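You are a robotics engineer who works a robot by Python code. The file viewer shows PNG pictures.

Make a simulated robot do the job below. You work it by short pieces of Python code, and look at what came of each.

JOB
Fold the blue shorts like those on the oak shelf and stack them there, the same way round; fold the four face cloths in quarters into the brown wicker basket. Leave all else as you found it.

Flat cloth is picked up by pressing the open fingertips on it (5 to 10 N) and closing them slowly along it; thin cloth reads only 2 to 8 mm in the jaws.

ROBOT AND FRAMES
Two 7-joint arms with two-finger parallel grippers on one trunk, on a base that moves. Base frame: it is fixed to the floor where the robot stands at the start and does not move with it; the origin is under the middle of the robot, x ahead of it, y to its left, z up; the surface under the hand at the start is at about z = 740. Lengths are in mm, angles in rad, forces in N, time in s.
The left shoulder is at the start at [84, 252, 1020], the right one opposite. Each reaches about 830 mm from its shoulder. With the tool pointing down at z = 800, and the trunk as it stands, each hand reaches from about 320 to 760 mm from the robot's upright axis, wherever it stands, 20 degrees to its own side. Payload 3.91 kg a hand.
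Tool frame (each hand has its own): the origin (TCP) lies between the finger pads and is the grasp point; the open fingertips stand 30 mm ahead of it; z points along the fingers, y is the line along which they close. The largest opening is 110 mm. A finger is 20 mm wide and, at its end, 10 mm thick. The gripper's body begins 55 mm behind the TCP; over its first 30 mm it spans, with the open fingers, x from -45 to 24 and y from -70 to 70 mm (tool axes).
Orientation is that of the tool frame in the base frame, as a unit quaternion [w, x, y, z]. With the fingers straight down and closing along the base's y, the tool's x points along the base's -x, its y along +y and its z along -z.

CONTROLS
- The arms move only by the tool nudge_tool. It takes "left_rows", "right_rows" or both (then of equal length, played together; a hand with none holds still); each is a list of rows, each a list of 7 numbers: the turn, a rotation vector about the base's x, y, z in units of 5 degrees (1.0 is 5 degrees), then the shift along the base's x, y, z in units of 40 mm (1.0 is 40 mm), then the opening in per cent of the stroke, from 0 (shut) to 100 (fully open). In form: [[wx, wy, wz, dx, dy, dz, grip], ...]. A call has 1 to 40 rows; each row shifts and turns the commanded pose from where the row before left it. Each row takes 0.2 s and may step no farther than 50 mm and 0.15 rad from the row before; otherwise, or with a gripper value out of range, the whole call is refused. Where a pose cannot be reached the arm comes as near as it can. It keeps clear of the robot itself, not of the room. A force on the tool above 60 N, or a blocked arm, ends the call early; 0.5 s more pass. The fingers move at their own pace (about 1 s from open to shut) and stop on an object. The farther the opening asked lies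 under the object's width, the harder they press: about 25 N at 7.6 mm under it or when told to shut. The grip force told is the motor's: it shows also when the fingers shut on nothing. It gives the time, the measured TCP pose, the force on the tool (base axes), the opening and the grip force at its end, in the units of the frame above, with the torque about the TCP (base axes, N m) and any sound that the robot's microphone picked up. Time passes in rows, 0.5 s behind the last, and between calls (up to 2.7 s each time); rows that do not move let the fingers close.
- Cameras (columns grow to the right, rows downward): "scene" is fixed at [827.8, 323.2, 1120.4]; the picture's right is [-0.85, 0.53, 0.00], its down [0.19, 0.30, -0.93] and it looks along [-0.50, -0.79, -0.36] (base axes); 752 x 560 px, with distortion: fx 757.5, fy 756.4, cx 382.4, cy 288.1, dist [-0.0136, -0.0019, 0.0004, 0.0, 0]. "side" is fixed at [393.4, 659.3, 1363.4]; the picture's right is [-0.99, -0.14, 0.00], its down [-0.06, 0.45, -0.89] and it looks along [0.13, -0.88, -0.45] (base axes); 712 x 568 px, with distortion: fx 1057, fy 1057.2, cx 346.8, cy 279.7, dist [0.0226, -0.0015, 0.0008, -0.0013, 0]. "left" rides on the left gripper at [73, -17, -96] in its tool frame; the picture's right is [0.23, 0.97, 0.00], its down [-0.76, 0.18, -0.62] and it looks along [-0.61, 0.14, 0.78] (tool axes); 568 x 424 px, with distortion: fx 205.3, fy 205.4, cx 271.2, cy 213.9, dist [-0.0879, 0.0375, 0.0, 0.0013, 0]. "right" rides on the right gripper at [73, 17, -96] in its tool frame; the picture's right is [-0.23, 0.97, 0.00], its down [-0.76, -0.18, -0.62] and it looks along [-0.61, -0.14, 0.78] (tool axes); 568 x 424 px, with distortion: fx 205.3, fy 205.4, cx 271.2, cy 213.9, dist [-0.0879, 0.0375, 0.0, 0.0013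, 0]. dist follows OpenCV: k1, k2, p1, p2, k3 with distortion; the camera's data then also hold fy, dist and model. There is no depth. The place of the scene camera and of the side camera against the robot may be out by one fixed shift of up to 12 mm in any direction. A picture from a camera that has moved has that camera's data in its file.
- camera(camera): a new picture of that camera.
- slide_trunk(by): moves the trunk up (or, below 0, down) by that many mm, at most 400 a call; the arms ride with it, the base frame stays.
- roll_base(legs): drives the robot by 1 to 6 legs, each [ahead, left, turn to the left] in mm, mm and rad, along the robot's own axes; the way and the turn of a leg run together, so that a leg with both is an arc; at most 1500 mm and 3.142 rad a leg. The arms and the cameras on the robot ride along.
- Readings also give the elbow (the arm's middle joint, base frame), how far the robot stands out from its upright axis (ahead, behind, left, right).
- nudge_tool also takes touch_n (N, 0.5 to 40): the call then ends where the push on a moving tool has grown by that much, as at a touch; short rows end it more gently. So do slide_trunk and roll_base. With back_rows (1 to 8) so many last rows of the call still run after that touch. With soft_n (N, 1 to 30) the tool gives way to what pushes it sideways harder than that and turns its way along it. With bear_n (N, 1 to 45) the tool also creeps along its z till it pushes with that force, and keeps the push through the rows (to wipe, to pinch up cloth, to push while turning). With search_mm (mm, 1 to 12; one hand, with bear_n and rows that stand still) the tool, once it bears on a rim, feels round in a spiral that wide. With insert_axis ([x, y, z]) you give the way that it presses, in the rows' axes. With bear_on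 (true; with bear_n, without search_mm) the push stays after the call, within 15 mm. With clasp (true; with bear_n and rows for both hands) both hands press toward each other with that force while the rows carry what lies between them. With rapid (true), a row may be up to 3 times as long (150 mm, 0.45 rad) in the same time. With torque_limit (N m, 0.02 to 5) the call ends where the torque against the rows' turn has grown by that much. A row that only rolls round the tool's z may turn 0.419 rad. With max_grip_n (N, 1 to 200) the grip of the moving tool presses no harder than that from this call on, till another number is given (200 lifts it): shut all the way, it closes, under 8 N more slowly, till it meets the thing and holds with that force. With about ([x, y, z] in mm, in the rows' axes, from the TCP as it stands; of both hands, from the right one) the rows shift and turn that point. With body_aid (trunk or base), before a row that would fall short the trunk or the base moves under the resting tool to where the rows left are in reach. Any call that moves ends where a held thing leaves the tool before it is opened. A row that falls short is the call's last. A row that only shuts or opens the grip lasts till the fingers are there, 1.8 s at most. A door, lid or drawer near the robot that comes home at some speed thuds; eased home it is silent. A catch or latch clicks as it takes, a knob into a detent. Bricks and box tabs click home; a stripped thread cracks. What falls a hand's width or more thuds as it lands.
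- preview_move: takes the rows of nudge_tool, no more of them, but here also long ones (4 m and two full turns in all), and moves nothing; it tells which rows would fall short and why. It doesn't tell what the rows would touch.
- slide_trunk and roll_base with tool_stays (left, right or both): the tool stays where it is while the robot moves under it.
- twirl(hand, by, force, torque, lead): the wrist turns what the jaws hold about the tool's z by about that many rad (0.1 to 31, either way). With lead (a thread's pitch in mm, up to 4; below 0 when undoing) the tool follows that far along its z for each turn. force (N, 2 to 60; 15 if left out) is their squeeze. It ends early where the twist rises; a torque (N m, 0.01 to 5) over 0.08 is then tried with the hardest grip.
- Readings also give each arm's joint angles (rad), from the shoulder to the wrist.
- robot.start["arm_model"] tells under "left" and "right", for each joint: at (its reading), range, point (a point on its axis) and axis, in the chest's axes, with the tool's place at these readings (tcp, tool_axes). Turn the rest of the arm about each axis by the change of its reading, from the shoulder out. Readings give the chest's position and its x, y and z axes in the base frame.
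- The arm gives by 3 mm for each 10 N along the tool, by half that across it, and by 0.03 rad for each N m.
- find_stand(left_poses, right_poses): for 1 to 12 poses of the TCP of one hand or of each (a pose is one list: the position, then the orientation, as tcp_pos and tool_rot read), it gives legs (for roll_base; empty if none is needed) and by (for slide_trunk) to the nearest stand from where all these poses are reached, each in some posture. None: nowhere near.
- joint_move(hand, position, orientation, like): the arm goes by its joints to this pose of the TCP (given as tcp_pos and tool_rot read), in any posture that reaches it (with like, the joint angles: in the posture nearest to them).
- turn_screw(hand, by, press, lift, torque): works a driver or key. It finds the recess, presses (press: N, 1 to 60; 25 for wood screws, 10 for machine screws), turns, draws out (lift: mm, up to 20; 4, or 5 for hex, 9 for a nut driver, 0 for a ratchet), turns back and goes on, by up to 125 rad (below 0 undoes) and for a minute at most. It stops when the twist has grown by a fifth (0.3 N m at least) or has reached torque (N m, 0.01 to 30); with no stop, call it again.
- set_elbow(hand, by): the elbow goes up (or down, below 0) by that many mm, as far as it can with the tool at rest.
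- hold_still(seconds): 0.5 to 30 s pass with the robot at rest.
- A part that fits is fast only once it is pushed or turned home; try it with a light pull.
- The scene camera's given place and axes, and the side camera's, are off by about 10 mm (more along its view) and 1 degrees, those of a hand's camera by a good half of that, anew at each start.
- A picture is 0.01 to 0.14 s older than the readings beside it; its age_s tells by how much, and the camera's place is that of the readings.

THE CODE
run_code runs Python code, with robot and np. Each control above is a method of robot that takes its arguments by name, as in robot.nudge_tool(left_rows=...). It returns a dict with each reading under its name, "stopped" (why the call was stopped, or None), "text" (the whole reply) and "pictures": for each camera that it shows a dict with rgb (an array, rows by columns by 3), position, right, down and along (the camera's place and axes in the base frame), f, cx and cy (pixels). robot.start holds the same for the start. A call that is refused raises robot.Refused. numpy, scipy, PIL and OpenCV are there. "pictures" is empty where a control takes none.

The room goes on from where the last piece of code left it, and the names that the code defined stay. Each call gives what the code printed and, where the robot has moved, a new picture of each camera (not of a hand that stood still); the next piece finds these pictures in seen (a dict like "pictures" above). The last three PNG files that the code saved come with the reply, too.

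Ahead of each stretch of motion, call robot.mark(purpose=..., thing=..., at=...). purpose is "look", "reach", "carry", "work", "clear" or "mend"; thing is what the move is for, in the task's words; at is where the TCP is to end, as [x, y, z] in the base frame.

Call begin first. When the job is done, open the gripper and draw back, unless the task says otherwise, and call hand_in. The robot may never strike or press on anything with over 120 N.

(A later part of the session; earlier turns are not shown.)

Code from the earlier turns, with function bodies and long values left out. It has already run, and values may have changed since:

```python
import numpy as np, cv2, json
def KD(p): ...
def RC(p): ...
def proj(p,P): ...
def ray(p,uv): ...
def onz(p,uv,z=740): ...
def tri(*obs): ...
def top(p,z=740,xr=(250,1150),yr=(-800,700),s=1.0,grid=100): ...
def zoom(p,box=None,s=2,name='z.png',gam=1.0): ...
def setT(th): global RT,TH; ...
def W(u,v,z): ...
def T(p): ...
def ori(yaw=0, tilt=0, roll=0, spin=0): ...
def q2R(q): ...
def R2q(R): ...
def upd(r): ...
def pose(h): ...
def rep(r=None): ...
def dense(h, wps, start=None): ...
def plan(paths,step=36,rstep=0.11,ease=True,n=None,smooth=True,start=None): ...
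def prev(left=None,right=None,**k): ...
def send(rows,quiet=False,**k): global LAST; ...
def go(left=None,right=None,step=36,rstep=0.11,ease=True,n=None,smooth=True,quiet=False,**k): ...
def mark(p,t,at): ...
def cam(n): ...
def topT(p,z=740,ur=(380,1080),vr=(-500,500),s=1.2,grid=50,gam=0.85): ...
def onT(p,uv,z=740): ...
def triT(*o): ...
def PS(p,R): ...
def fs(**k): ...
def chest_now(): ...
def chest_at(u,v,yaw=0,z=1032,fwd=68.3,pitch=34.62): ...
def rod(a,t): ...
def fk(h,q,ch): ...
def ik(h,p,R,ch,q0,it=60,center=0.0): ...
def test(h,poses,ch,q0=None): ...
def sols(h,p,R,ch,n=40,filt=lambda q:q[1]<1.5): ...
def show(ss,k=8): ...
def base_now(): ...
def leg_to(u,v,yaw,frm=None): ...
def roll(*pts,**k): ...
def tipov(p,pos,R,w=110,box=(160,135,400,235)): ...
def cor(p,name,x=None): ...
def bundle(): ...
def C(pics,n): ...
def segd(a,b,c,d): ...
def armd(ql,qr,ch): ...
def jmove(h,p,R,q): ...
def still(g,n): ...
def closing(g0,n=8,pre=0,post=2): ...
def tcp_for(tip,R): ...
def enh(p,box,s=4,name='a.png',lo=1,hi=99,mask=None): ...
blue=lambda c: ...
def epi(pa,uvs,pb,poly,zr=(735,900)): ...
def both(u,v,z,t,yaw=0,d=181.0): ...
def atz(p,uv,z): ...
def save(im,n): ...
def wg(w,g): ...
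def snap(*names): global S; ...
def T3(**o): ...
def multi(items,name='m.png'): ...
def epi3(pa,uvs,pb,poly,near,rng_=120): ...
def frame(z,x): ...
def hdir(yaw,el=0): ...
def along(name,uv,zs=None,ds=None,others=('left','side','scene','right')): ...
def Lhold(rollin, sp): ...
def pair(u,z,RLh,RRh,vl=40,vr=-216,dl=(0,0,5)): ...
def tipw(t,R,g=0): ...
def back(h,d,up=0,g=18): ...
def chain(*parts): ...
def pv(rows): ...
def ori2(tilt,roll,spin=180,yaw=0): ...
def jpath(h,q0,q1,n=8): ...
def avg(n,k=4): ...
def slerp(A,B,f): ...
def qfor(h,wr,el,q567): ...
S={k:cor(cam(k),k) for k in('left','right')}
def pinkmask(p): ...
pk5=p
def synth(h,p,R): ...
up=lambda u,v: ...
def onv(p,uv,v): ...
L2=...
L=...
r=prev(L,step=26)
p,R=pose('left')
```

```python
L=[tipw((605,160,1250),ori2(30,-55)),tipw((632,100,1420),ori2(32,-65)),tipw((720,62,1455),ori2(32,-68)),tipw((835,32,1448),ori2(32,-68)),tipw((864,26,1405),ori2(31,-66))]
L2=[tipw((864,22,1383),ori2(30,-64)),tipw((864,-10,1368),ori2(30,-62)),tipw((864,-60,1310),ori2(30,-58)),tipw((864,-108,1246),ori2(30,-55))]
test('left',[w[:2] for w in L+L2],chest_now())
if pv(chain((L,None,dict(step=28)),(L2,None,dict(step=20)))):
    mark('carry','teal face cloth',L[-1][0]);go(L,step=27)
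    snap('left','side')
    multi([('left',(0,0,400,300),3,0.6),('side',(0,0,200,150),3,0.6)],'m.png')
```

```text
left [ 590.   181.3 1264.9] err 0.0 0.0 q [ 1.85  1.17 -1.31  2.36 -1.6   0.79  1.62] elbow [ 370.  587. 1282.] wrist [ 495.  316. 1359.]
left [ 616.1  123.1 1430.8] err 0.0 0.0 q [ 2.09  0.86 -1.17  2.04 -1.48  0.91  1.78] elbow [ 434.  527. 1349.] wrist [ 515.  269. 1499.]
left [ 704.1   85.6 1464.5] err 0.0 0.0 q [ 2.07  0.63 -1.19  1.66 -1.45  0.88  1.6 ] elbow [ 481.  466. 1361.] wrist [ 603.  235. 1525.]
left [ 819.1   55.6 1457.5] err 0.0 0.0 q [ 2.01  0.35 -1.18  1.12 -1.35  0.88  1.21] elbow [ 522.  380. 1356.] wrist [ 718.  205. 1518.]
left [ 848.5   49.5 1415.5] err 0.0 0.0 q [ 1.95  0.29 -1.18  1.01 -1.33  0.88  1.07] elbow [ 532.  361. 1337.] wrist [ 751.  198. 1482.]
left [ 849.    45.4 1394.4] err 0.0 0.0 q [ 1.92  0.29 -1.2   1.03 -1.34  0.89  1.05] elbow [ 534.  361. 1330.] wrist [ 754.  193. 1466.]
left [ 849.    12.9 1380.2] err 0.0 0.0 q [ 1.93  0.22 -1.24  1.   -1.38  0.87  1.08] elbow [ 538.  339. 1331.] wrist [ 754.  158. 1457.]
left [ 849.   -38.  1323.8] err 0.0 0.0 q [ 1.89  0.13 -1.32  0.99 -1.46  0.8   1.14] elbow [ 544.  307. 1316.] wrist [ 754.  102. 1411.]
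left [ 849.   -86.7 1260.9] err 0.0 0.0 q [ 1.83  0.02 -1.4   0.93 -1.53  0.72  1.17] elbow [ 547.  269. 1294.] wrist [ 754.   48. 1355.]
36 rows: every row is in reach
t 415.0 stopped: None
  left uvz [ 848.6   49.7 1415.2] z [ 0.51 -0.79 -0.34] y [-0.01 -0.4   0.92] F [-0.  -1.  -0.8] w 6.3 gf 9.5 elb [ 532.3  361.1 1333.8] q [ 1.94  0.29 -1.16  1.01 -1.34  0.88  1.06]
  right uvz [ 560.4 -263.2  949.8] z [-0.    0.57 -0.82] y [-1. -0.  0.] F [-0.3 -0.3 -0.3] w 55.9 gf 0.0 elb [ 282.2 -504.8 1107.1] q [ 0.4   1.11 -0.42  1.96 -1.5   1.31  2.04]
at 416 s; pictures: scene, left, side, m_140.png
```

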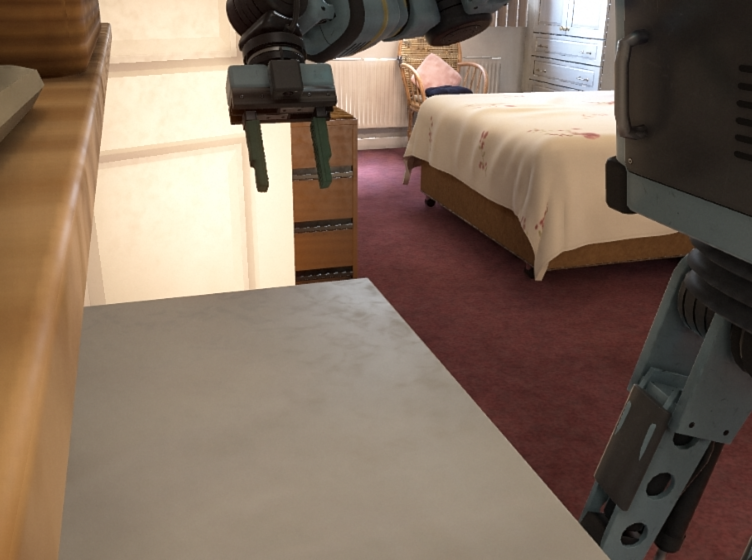

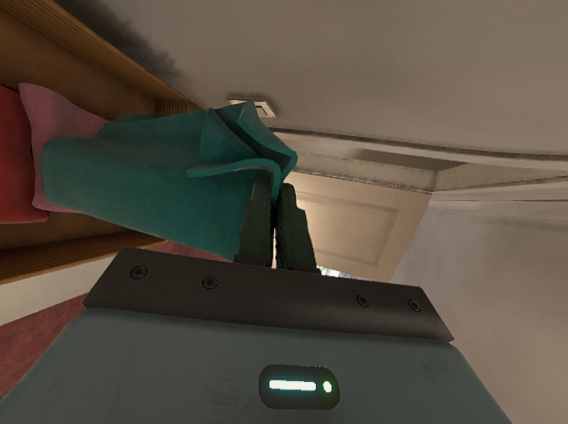

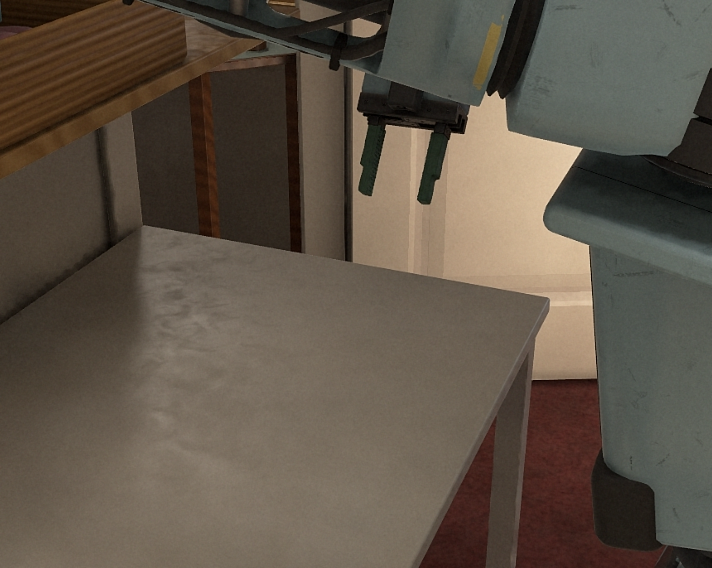

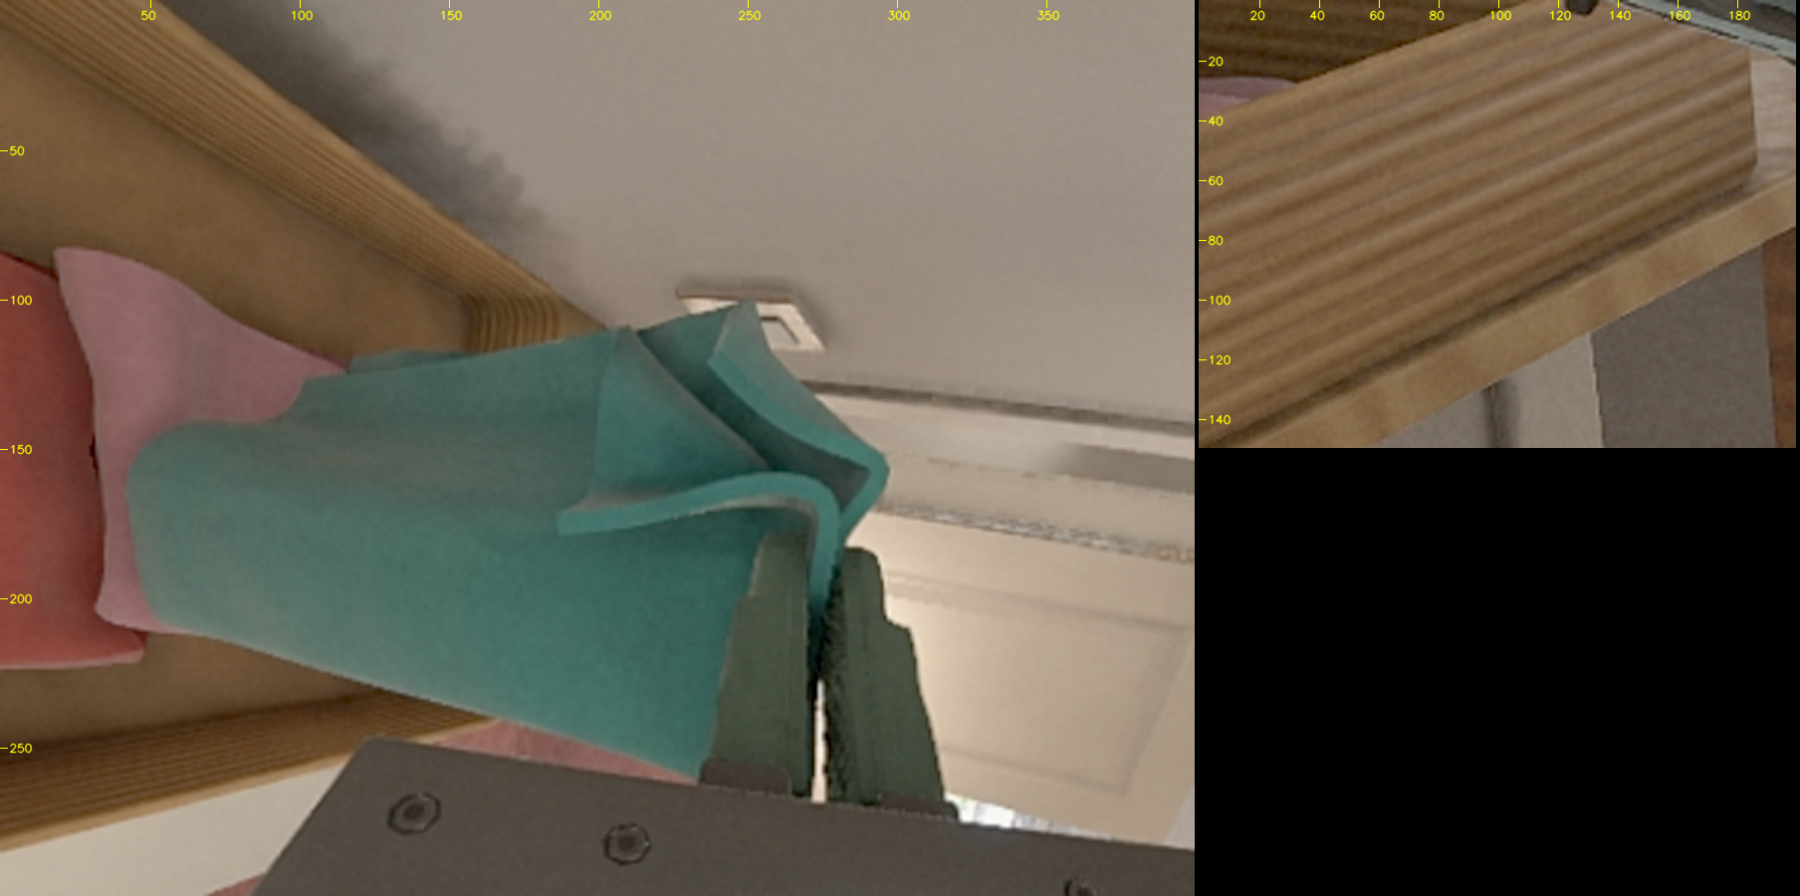

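```python
for i in range(3):
    p=cor(cam('left'),'left');c=p['rgb'].astype(float);m=(c[...,1]>1.25*c[...,0])[100:230,:150];print(np.nonzero(m)[1].min())
tb1=p
print(onT(p,[(117,120),(101,127),(90,139),(55,143),(43,160),(52,206)],1152))
print('pink fold far',triT((pk5,(255,88)),(p,(19,84))),'near',triT((pk5,(237,200)),(p,(32,204))))
zoom(p,(0,60,200,240),5,'z.png',0.6)
```

```text
42
43
42
[[ 921.5  -32.1 1152. ]
 [ 905.8  -13.2 1152. ]
 [ 887.6   -2.  1152. ]
 [ 873.8   29.6 1152. ]
 [ 853.7   38.1 1152. ]
 [ 804.    29.9 1152. ]]
pink fold far (array([ 926.6,   39.9, 1124.4]), [2.3, 2.3]) near (array([ 803.4,   37.9, 1136. ]), [0.1, 0.1])
at 419 s; pictures: z_141.png
```

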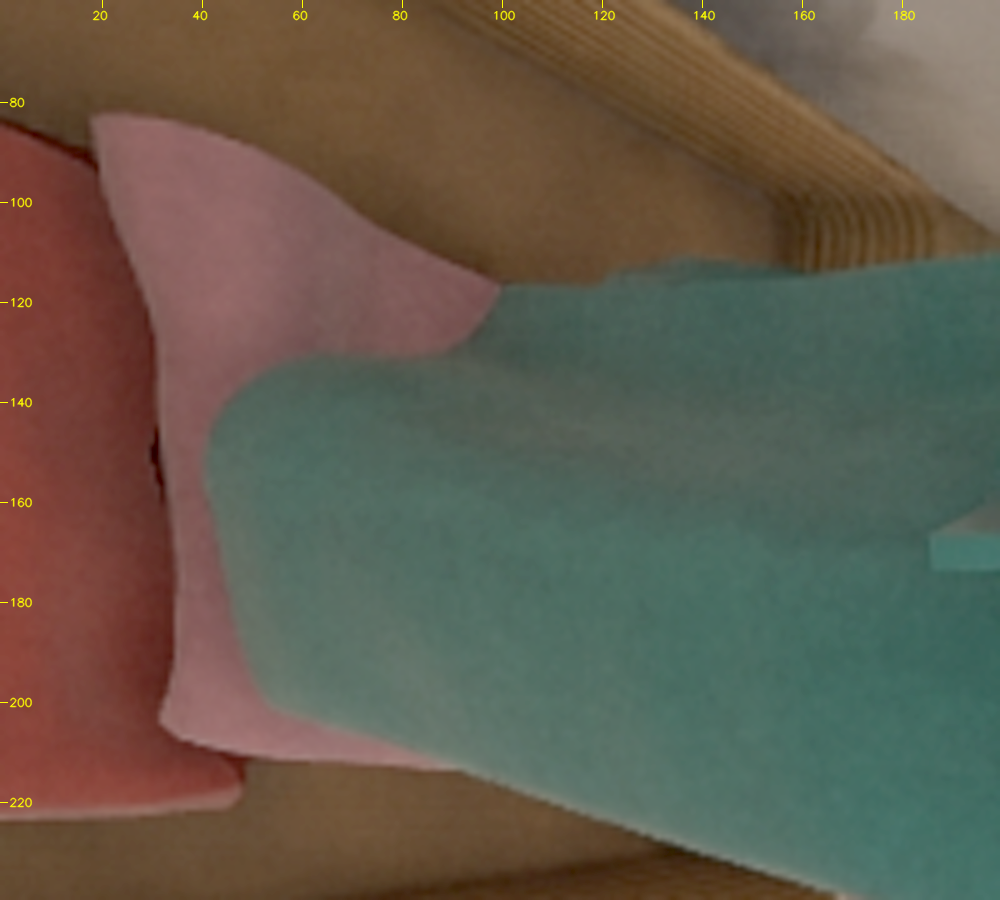

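```python
L=[tipw((864,48,1397),ori2(30,-65,180,11)),tipw((864,44,1381),ori2(30,-64,180,11)),tipw((864,12,1370),ori2(30,-62,180,8)),tipw((864,-26,1343),ori2(30,-60,180,4)),tipw((864,-68,1297),ori2(30,-57)),tipw((864,-106,1248),ori2(30,-52))]
r=prev(L,step=16)
if 'fall short' not in r['text']:
    mark('work','teal face cloth',L[-1][0]);go(L,step=16,rstep=0.07)
    tb2=avg('left',2);zoom(tb2,(0,30,330,290),4,'z.png',0.6)
    save(topT(tb2,1128,(740,1000),(-160,120),3.5,50),'t.png')
```

```text
17 rows: every row is in reach
t 423.4 stopped: None
  left uvz [ 849.3  -86.  1264.2] z [ 0.5  -0.68 -0.54] y [ 0.01 -0.62  0.78] F [-0.  -1.  -0.7] w 6.3 gf 10.0 elb [ 545.4  260.9 1303. ] q [ 1.86 -0.01 -1.41  0.88 -1.52  0.78  1.15]
  right uvz [ 560.4 -263.3  949.6] z [-0.    0.57 -0.82] y [-1. -0.  0.] F [-0.2 -0.4 -0.4] w 55.9 gf 0.1 elb [ 282.2 -504.8 1107.1] q [ 0.4   1.11 -0.42  1.96 -1.5   1.31  2.04]
at 424 s; pictures: scene, left, side, z_142.png, t_143.png
```

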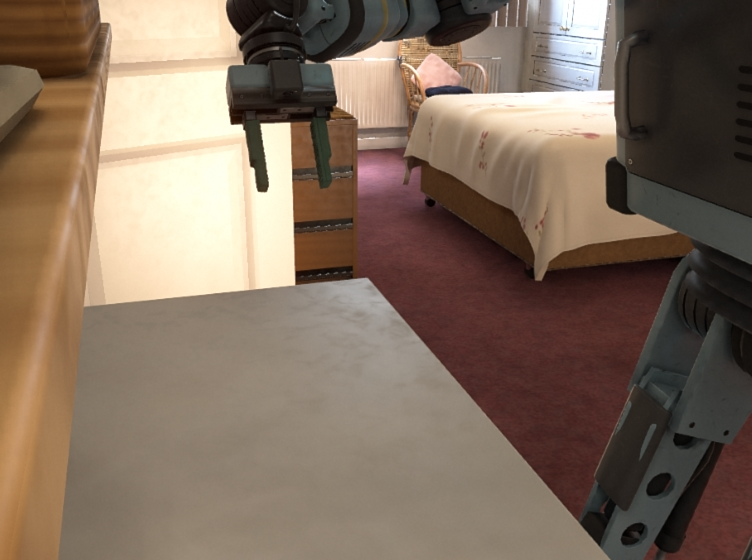

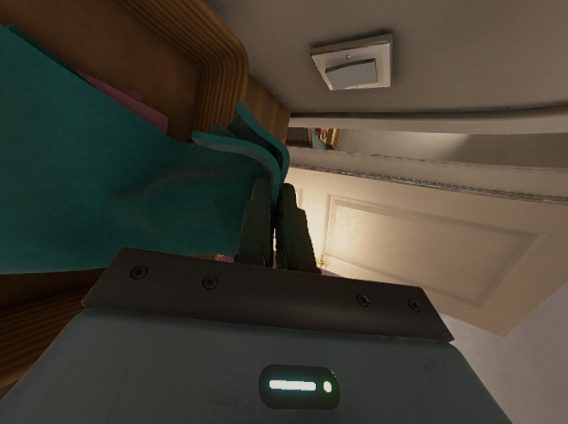

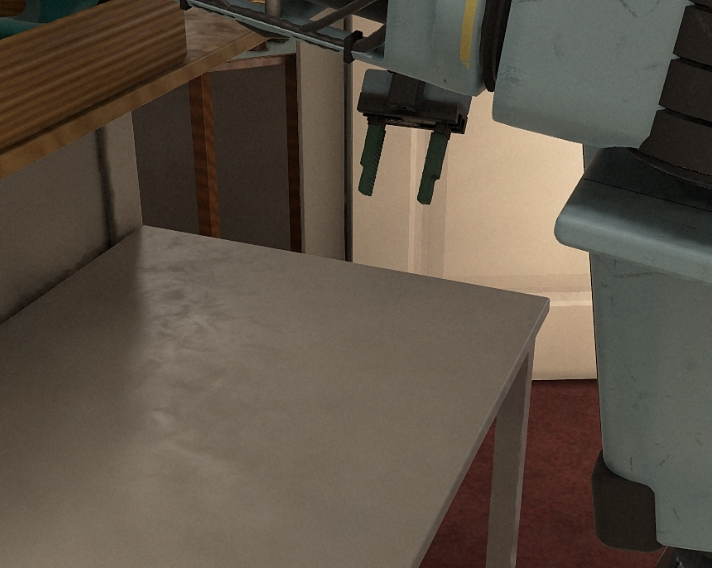

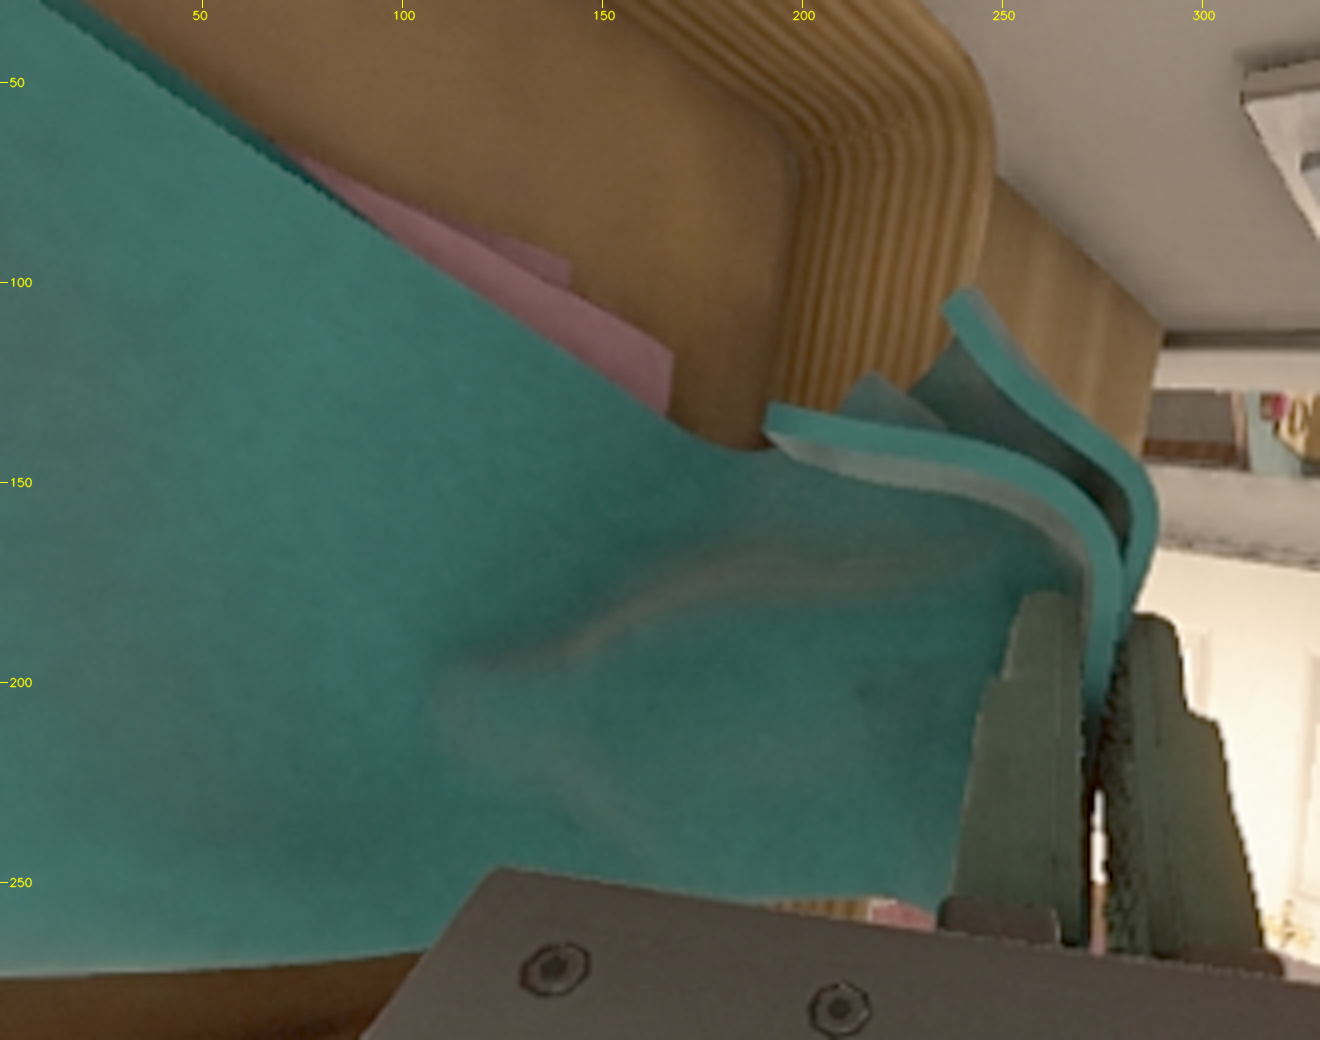

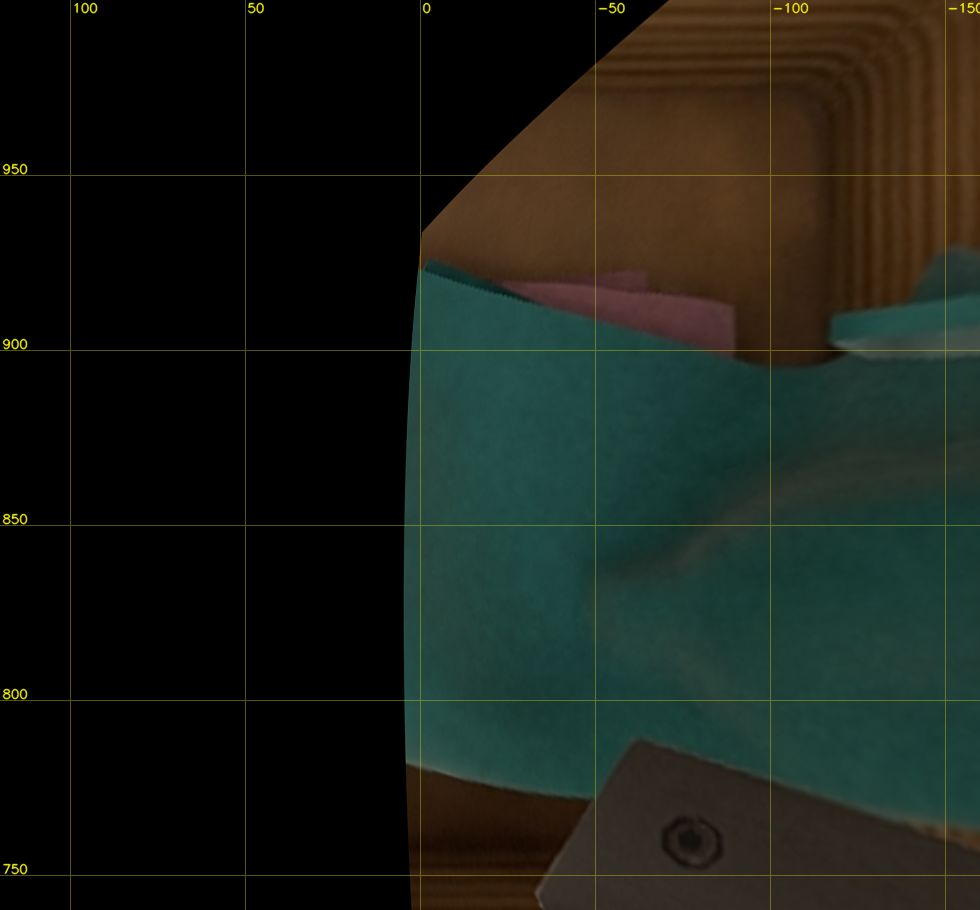

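```python
L=[tipw((866,-78,1240),ori2(30,-50,180,2)),tipw((870,-48,1216),ori2(30,-46,180,4))]
mark('work','teal face cloth',L[-1][0]);go(L,step=16)
tb3=avg('left',2);zoom(tb3,(0,0,330,300),4,'z.png',0.6)
save(topT(tb3,1138,(740,1000),(-160,120),3.5,50),'t.png')
```

```text
t 425.4 stopped: None
  left uvz [ 853.8  -29.9 1234.4] z [ 0.54 -0.59 -0.6 ] y [ 0.05 -0.69  0.72] F [-0.2 -1.  -0.3] w 6.3 gf 9.9 elb [ 546.3  308.8 1301.1] q [ 1.86  0.14 -1.5   1.07 -1.62  0.79  1.28]
  right uvz [ 560.3 -263.3  949.6] z [-0.    0.57 -0.82] y [-1. -0.  0.] F [-0.5 -0.2 -0.4] w 55.9 gf 0.0 elb [ 282.2 -504.8 1107.1] q [ 0.4   1.11 -0.42  1.96 -1.5   1.31  2.04]
at 426 s; pictures: scene, left, side, z_144.png, t_145.png
```

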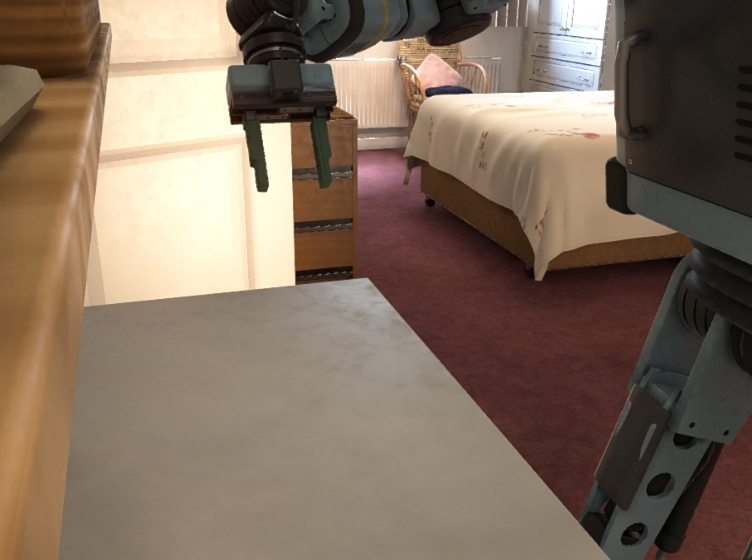

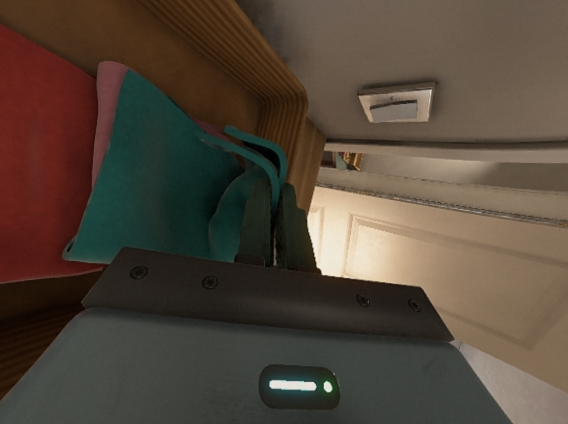

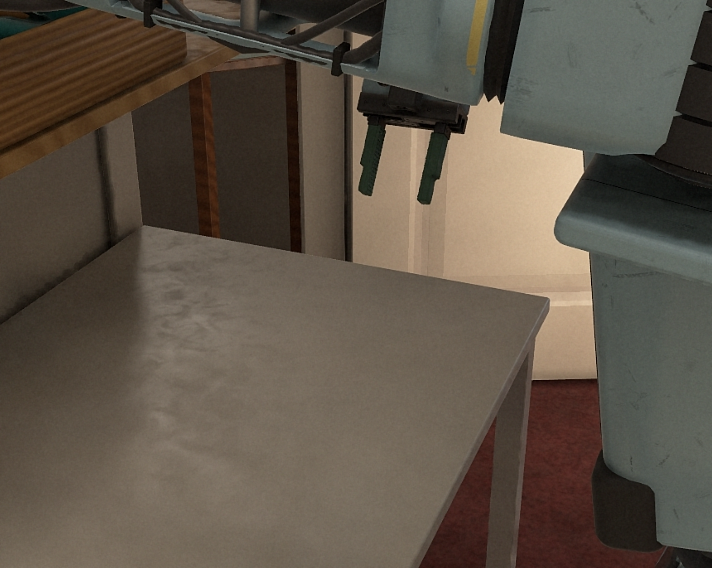

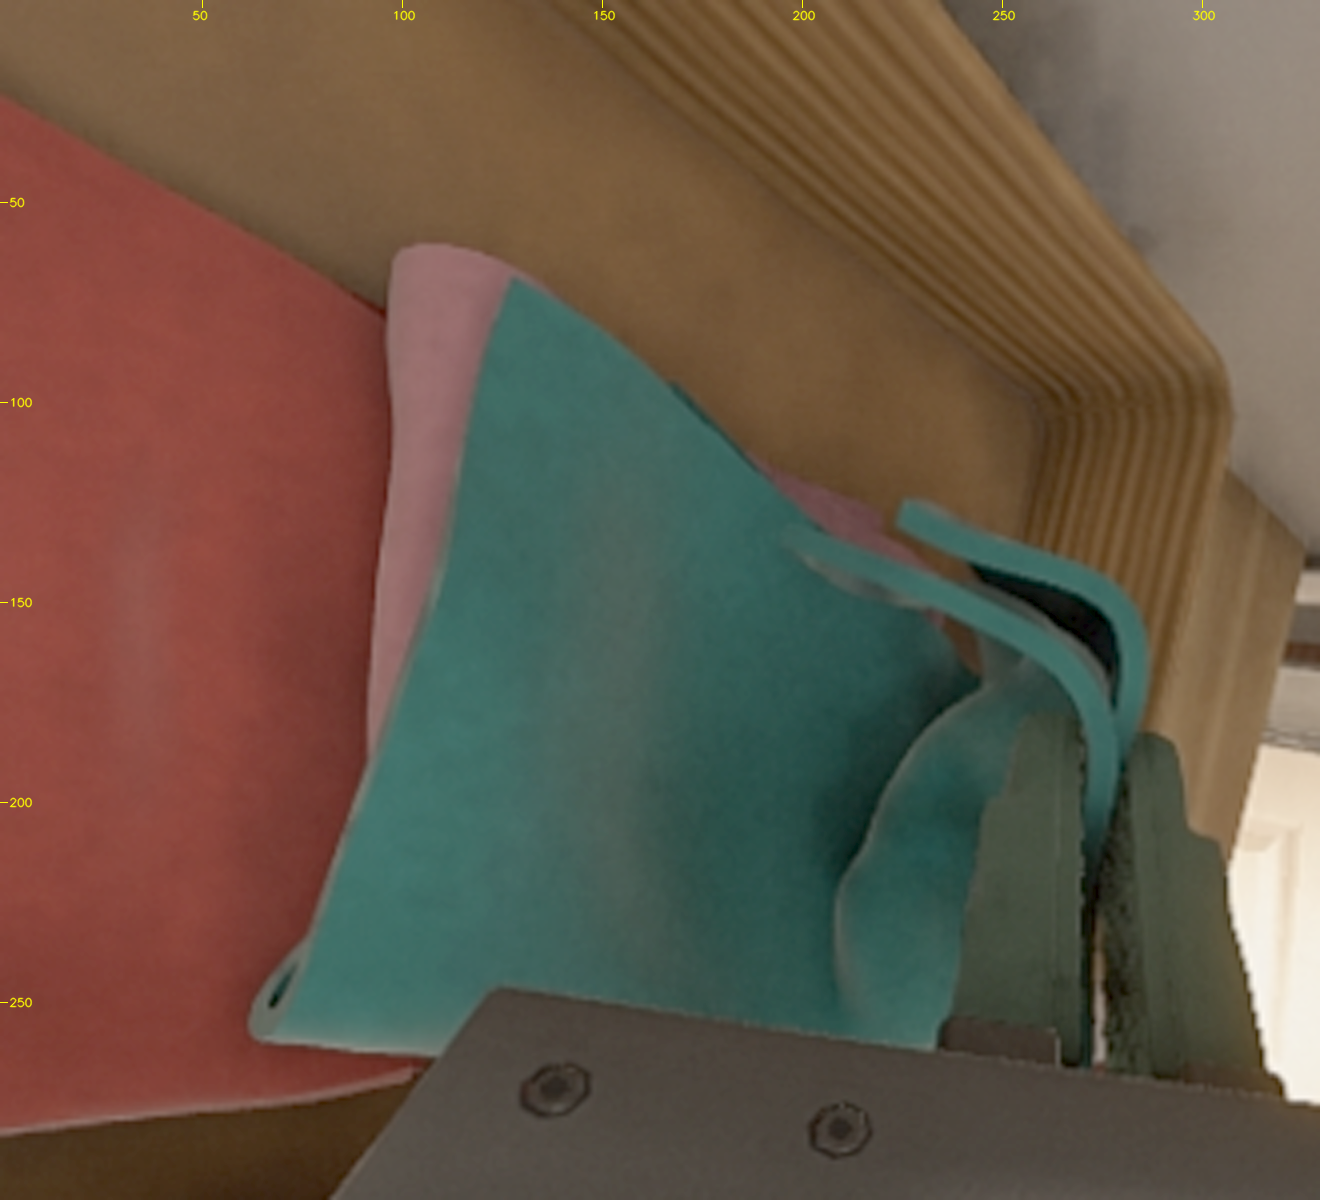

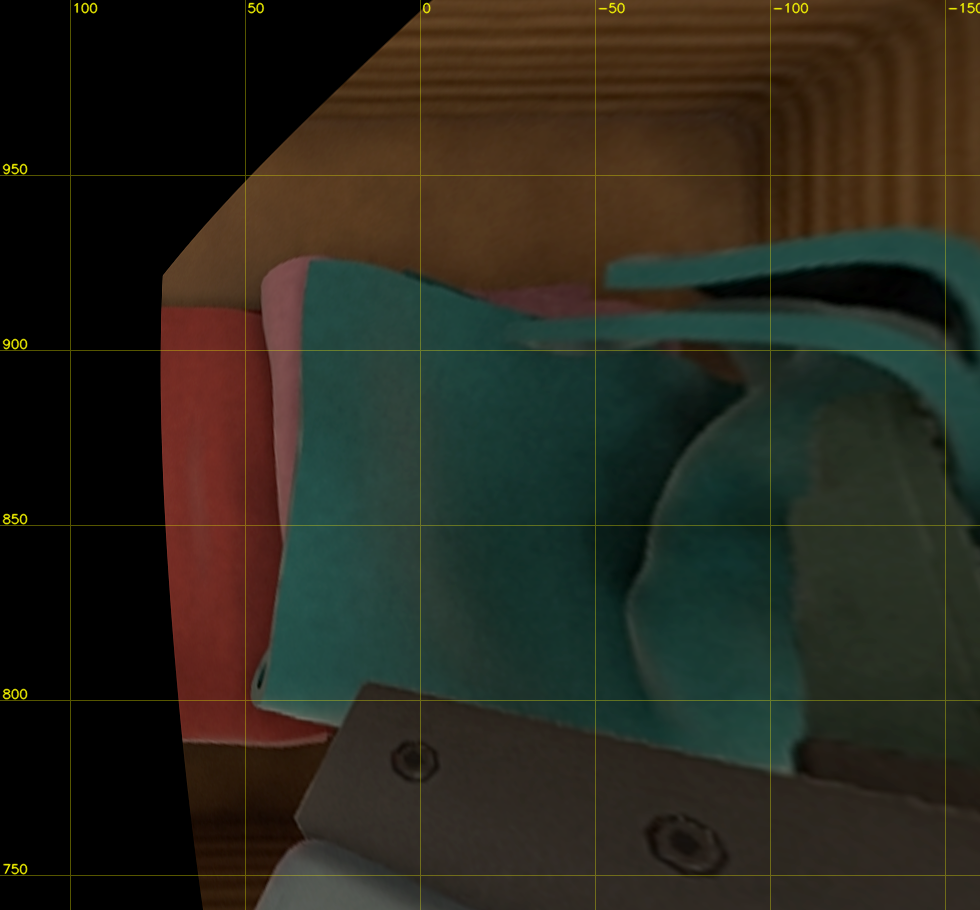

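```python
import inspect
snap('scene','side','left')
print(T(pose('left')[0]))
multi([('scene',(0,0,752,560),1,1),('side',(0,0,712,568),1,1)],'m1.png')
save(S['left']['rgb'],'l1.png')
```

```text
[ 853.8  -29.9 1234.4]
at 426 s; pictures: m1_146.png, l1_147.png
```

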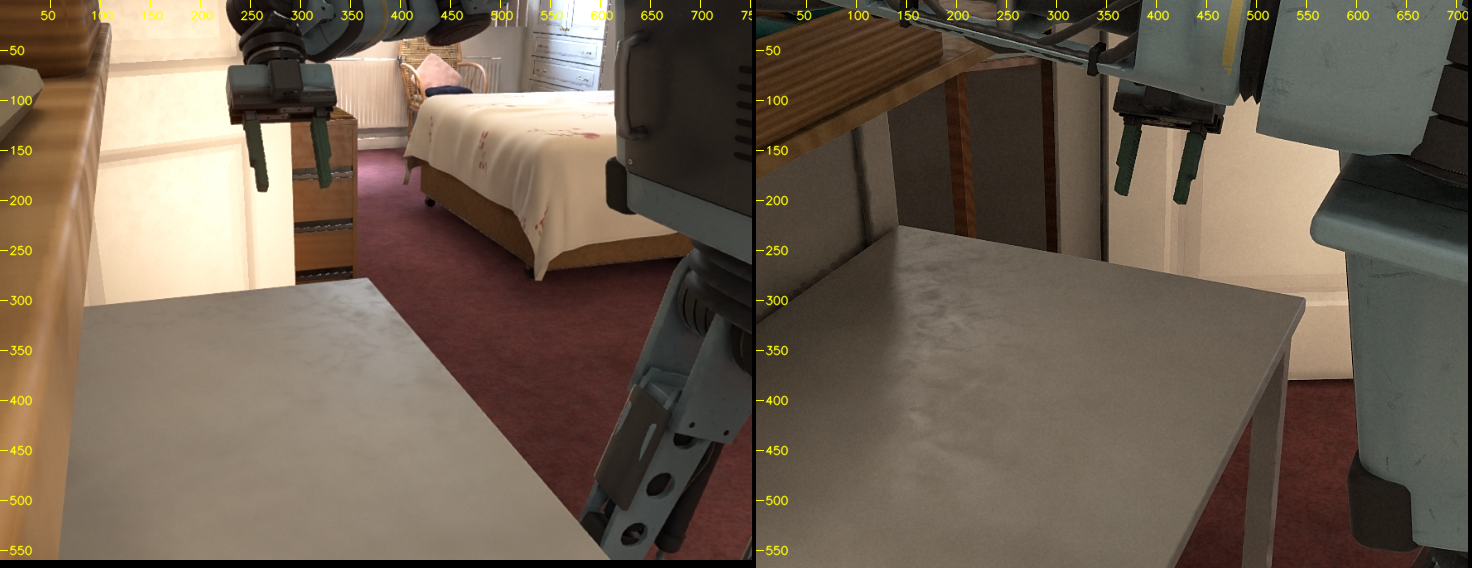

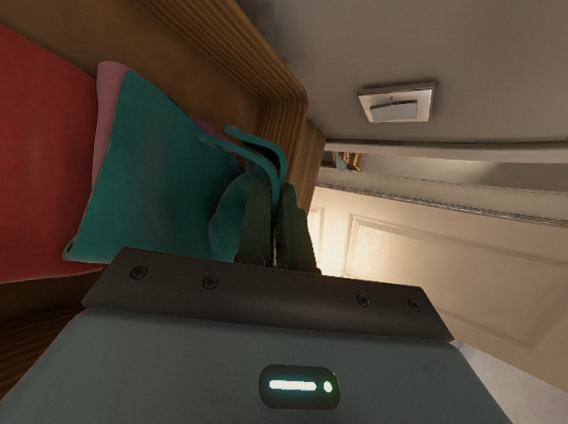

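```python
lp=avg('left',4)
zoom(lp,(40,40,340,290),4,'z1.png',0.6)
print(onT(lp,[(130,70),(65,255),(100,63)],1140))
multi([('side',(0,0,260,120),4,0.6)],'m2.png')
```

```text
[[ 924.8   30.8 1140. ]
 [ 802.    47.2 1140. ]
 [ 919.4   45.  1140. ]]
at 426 s; pictures: z1_148.png, m2_149.png
```

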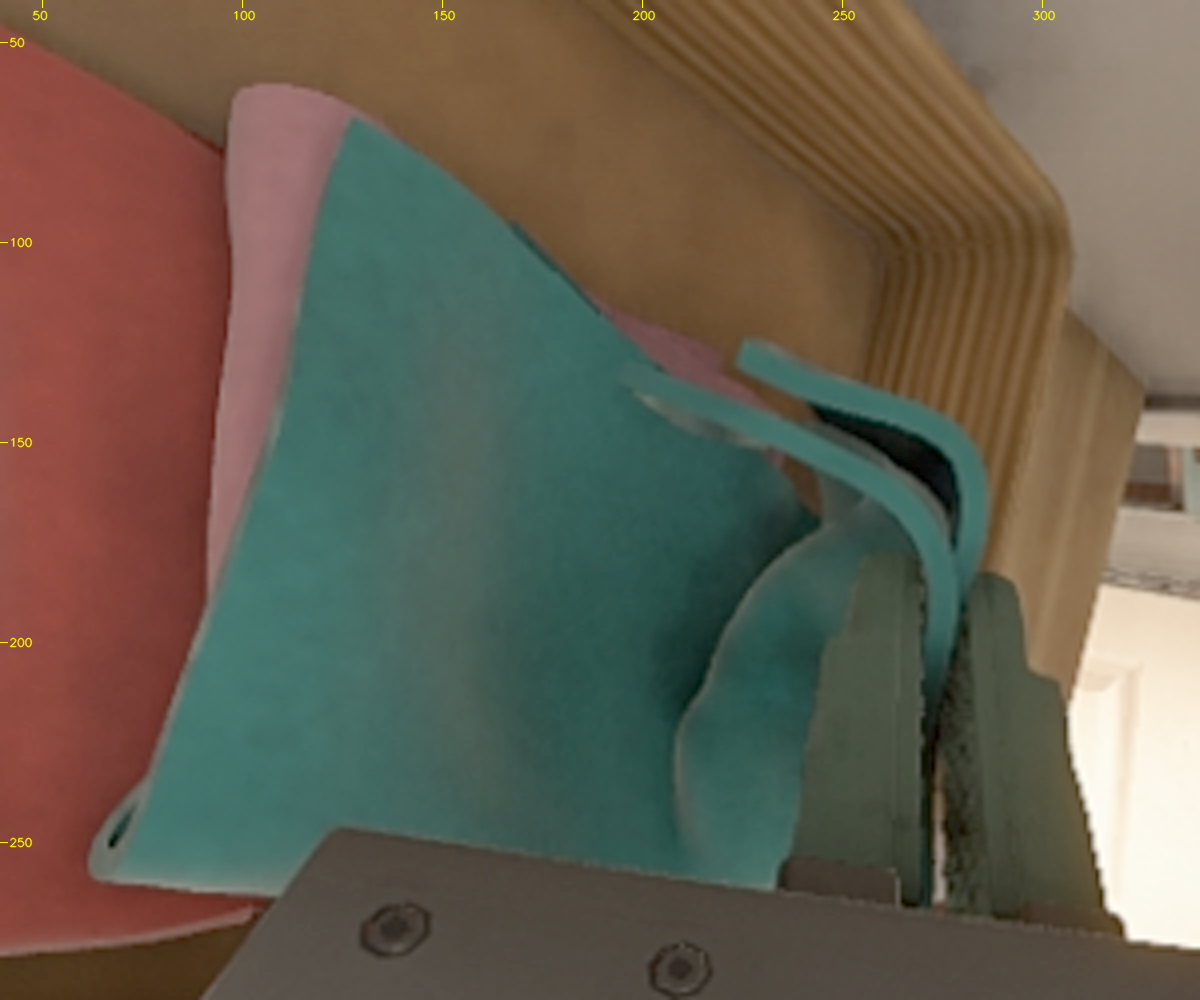

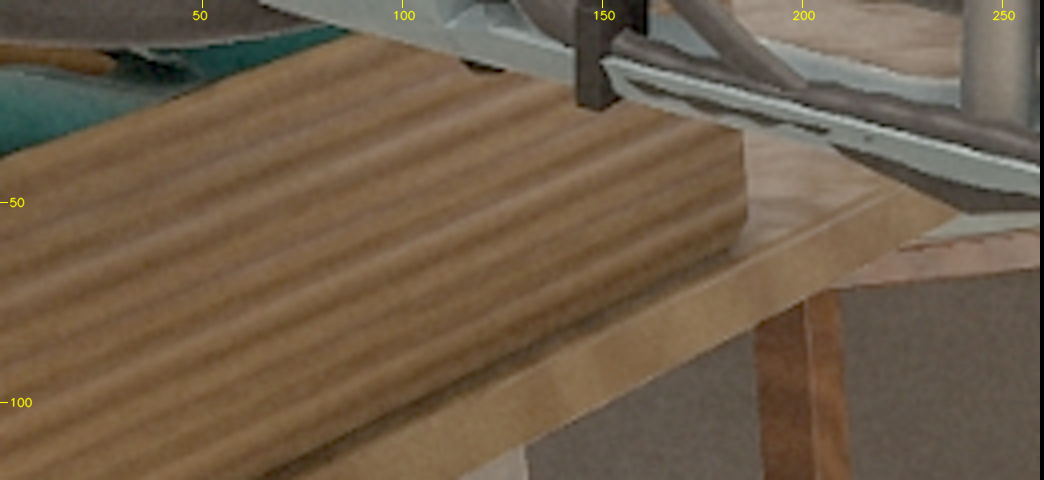

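```python
L=[tipw((873,-12,1212),ori2(30,-50,180,5)),tipw((876,26,1198),ori2(30,-55,180,6))]
L2=L+[tipw((866,20,1160),ori2(30,-55,180,6))]
r=prev(L2,None,step=14,rstep=0.05)
if 'fall short' not in r['text']:
    mark('work','teal face cloth',L2[-1][0])
    go(L,None,step=14,rstep=0.05)
    lp=avg('left',3);zoom(lp,(80,60,380,290),4,'z1.png',0.6)
```

```text
10 rows: every row is in reach
t 427.9 stopped: None
  left uvz [ 858.2   44.9 1212.9] z [ 0.57 -0.65 -0.5 ] y [ 0.06 -0.57  0.82] F [-0.2 -1.3 -0.4] w 6.3 gf 9.4 elb [ 535.7  387.8 1267.9] q [ 1.76  0.38 -1.46  1.28 -1.64  0.65  1.3 ]
  right uvz [ 560.3 -263.3  949.6] z [-0.    0.57 -0.82] y [-1. -0.  0.] F [-0.2 -0.5 -0.3] w 55.9 gf 0.0 elb [ 282.2 -504.8 1107.1] q [ 0.4   1.11 -0.42  1.96 -1.5   1.31  2.04]
at 428 s; pictures: scene, left, side, z1_150.png
```

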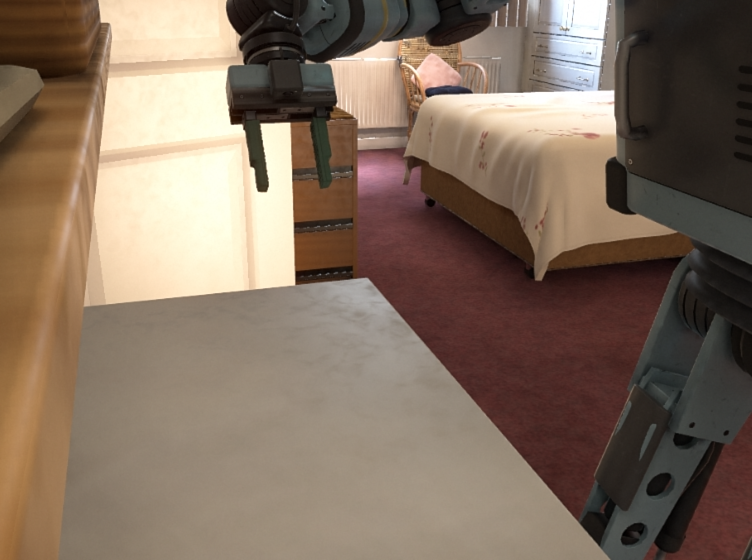

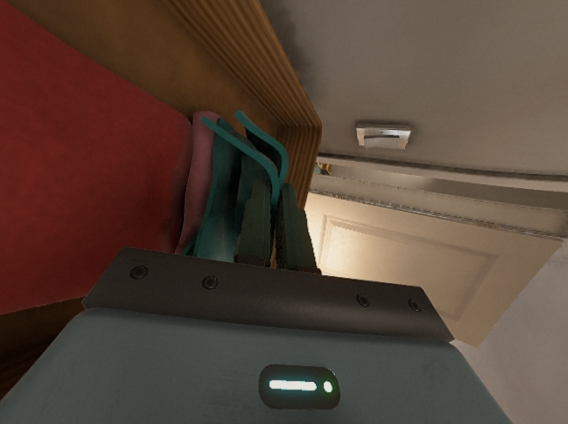

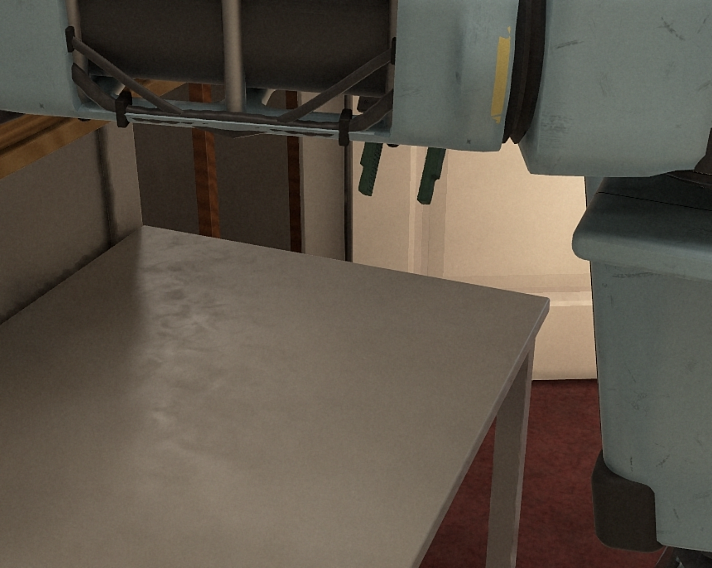

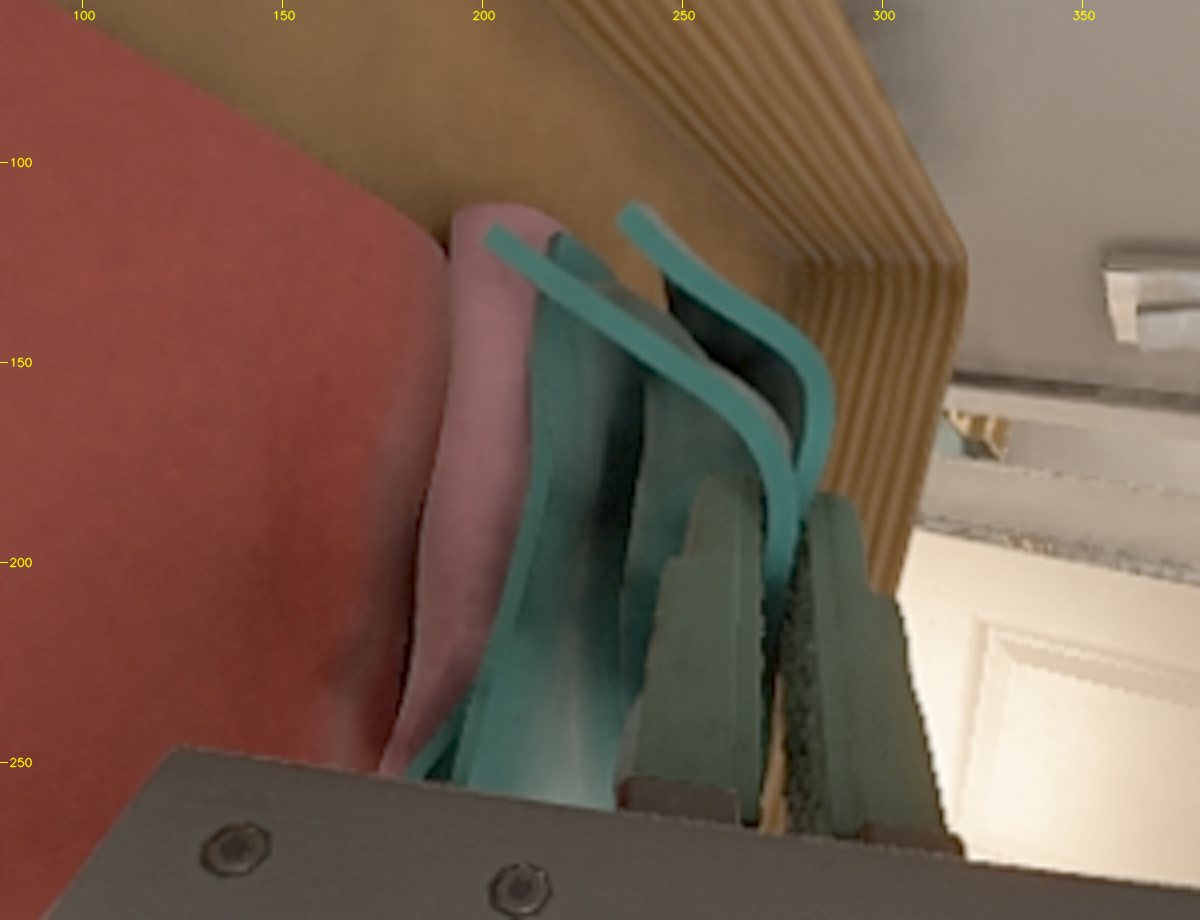

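```python
Rf=ori2(30,-55,180,6)
L=[tipw((873,25,1178),Rf),tipw((864,21,1160),Rf)]
go(L,None,step=9,rstep=0.05)
lp2=avg('left',3);zoom(lp2,(80,60,380,290),4,'z1.png',0.6)
```

```text
t 429.9 stopped: None
  left uvz [ 847.8   40.9 1174.9] z [ 0.57 -0.65 -0.5 ] y [ 0.06 -0.57  0.82] F [ 0.4 -0.9 -0.2] w 6.2 gf 9.9 elb [ 532.9  394.2 1255.1] q [ 1.72  0.4  -1.52  1.34 -1.72  0.58  1.39]
  right uvz [ 560.3 -263.3  949.5] z [-0.    0.57 -0.82] y [-1. -0.  0.] F [-0.4 -0.3 -0.4] w 55.9 gf 0.0 elb [ 282.2 -504.8 1107.1] q [ 0.4   1.11 -0.42  1.96 -1.5   1.31  2.04]
at 430 s; pictures: scene, left, side, z1_151.png
```

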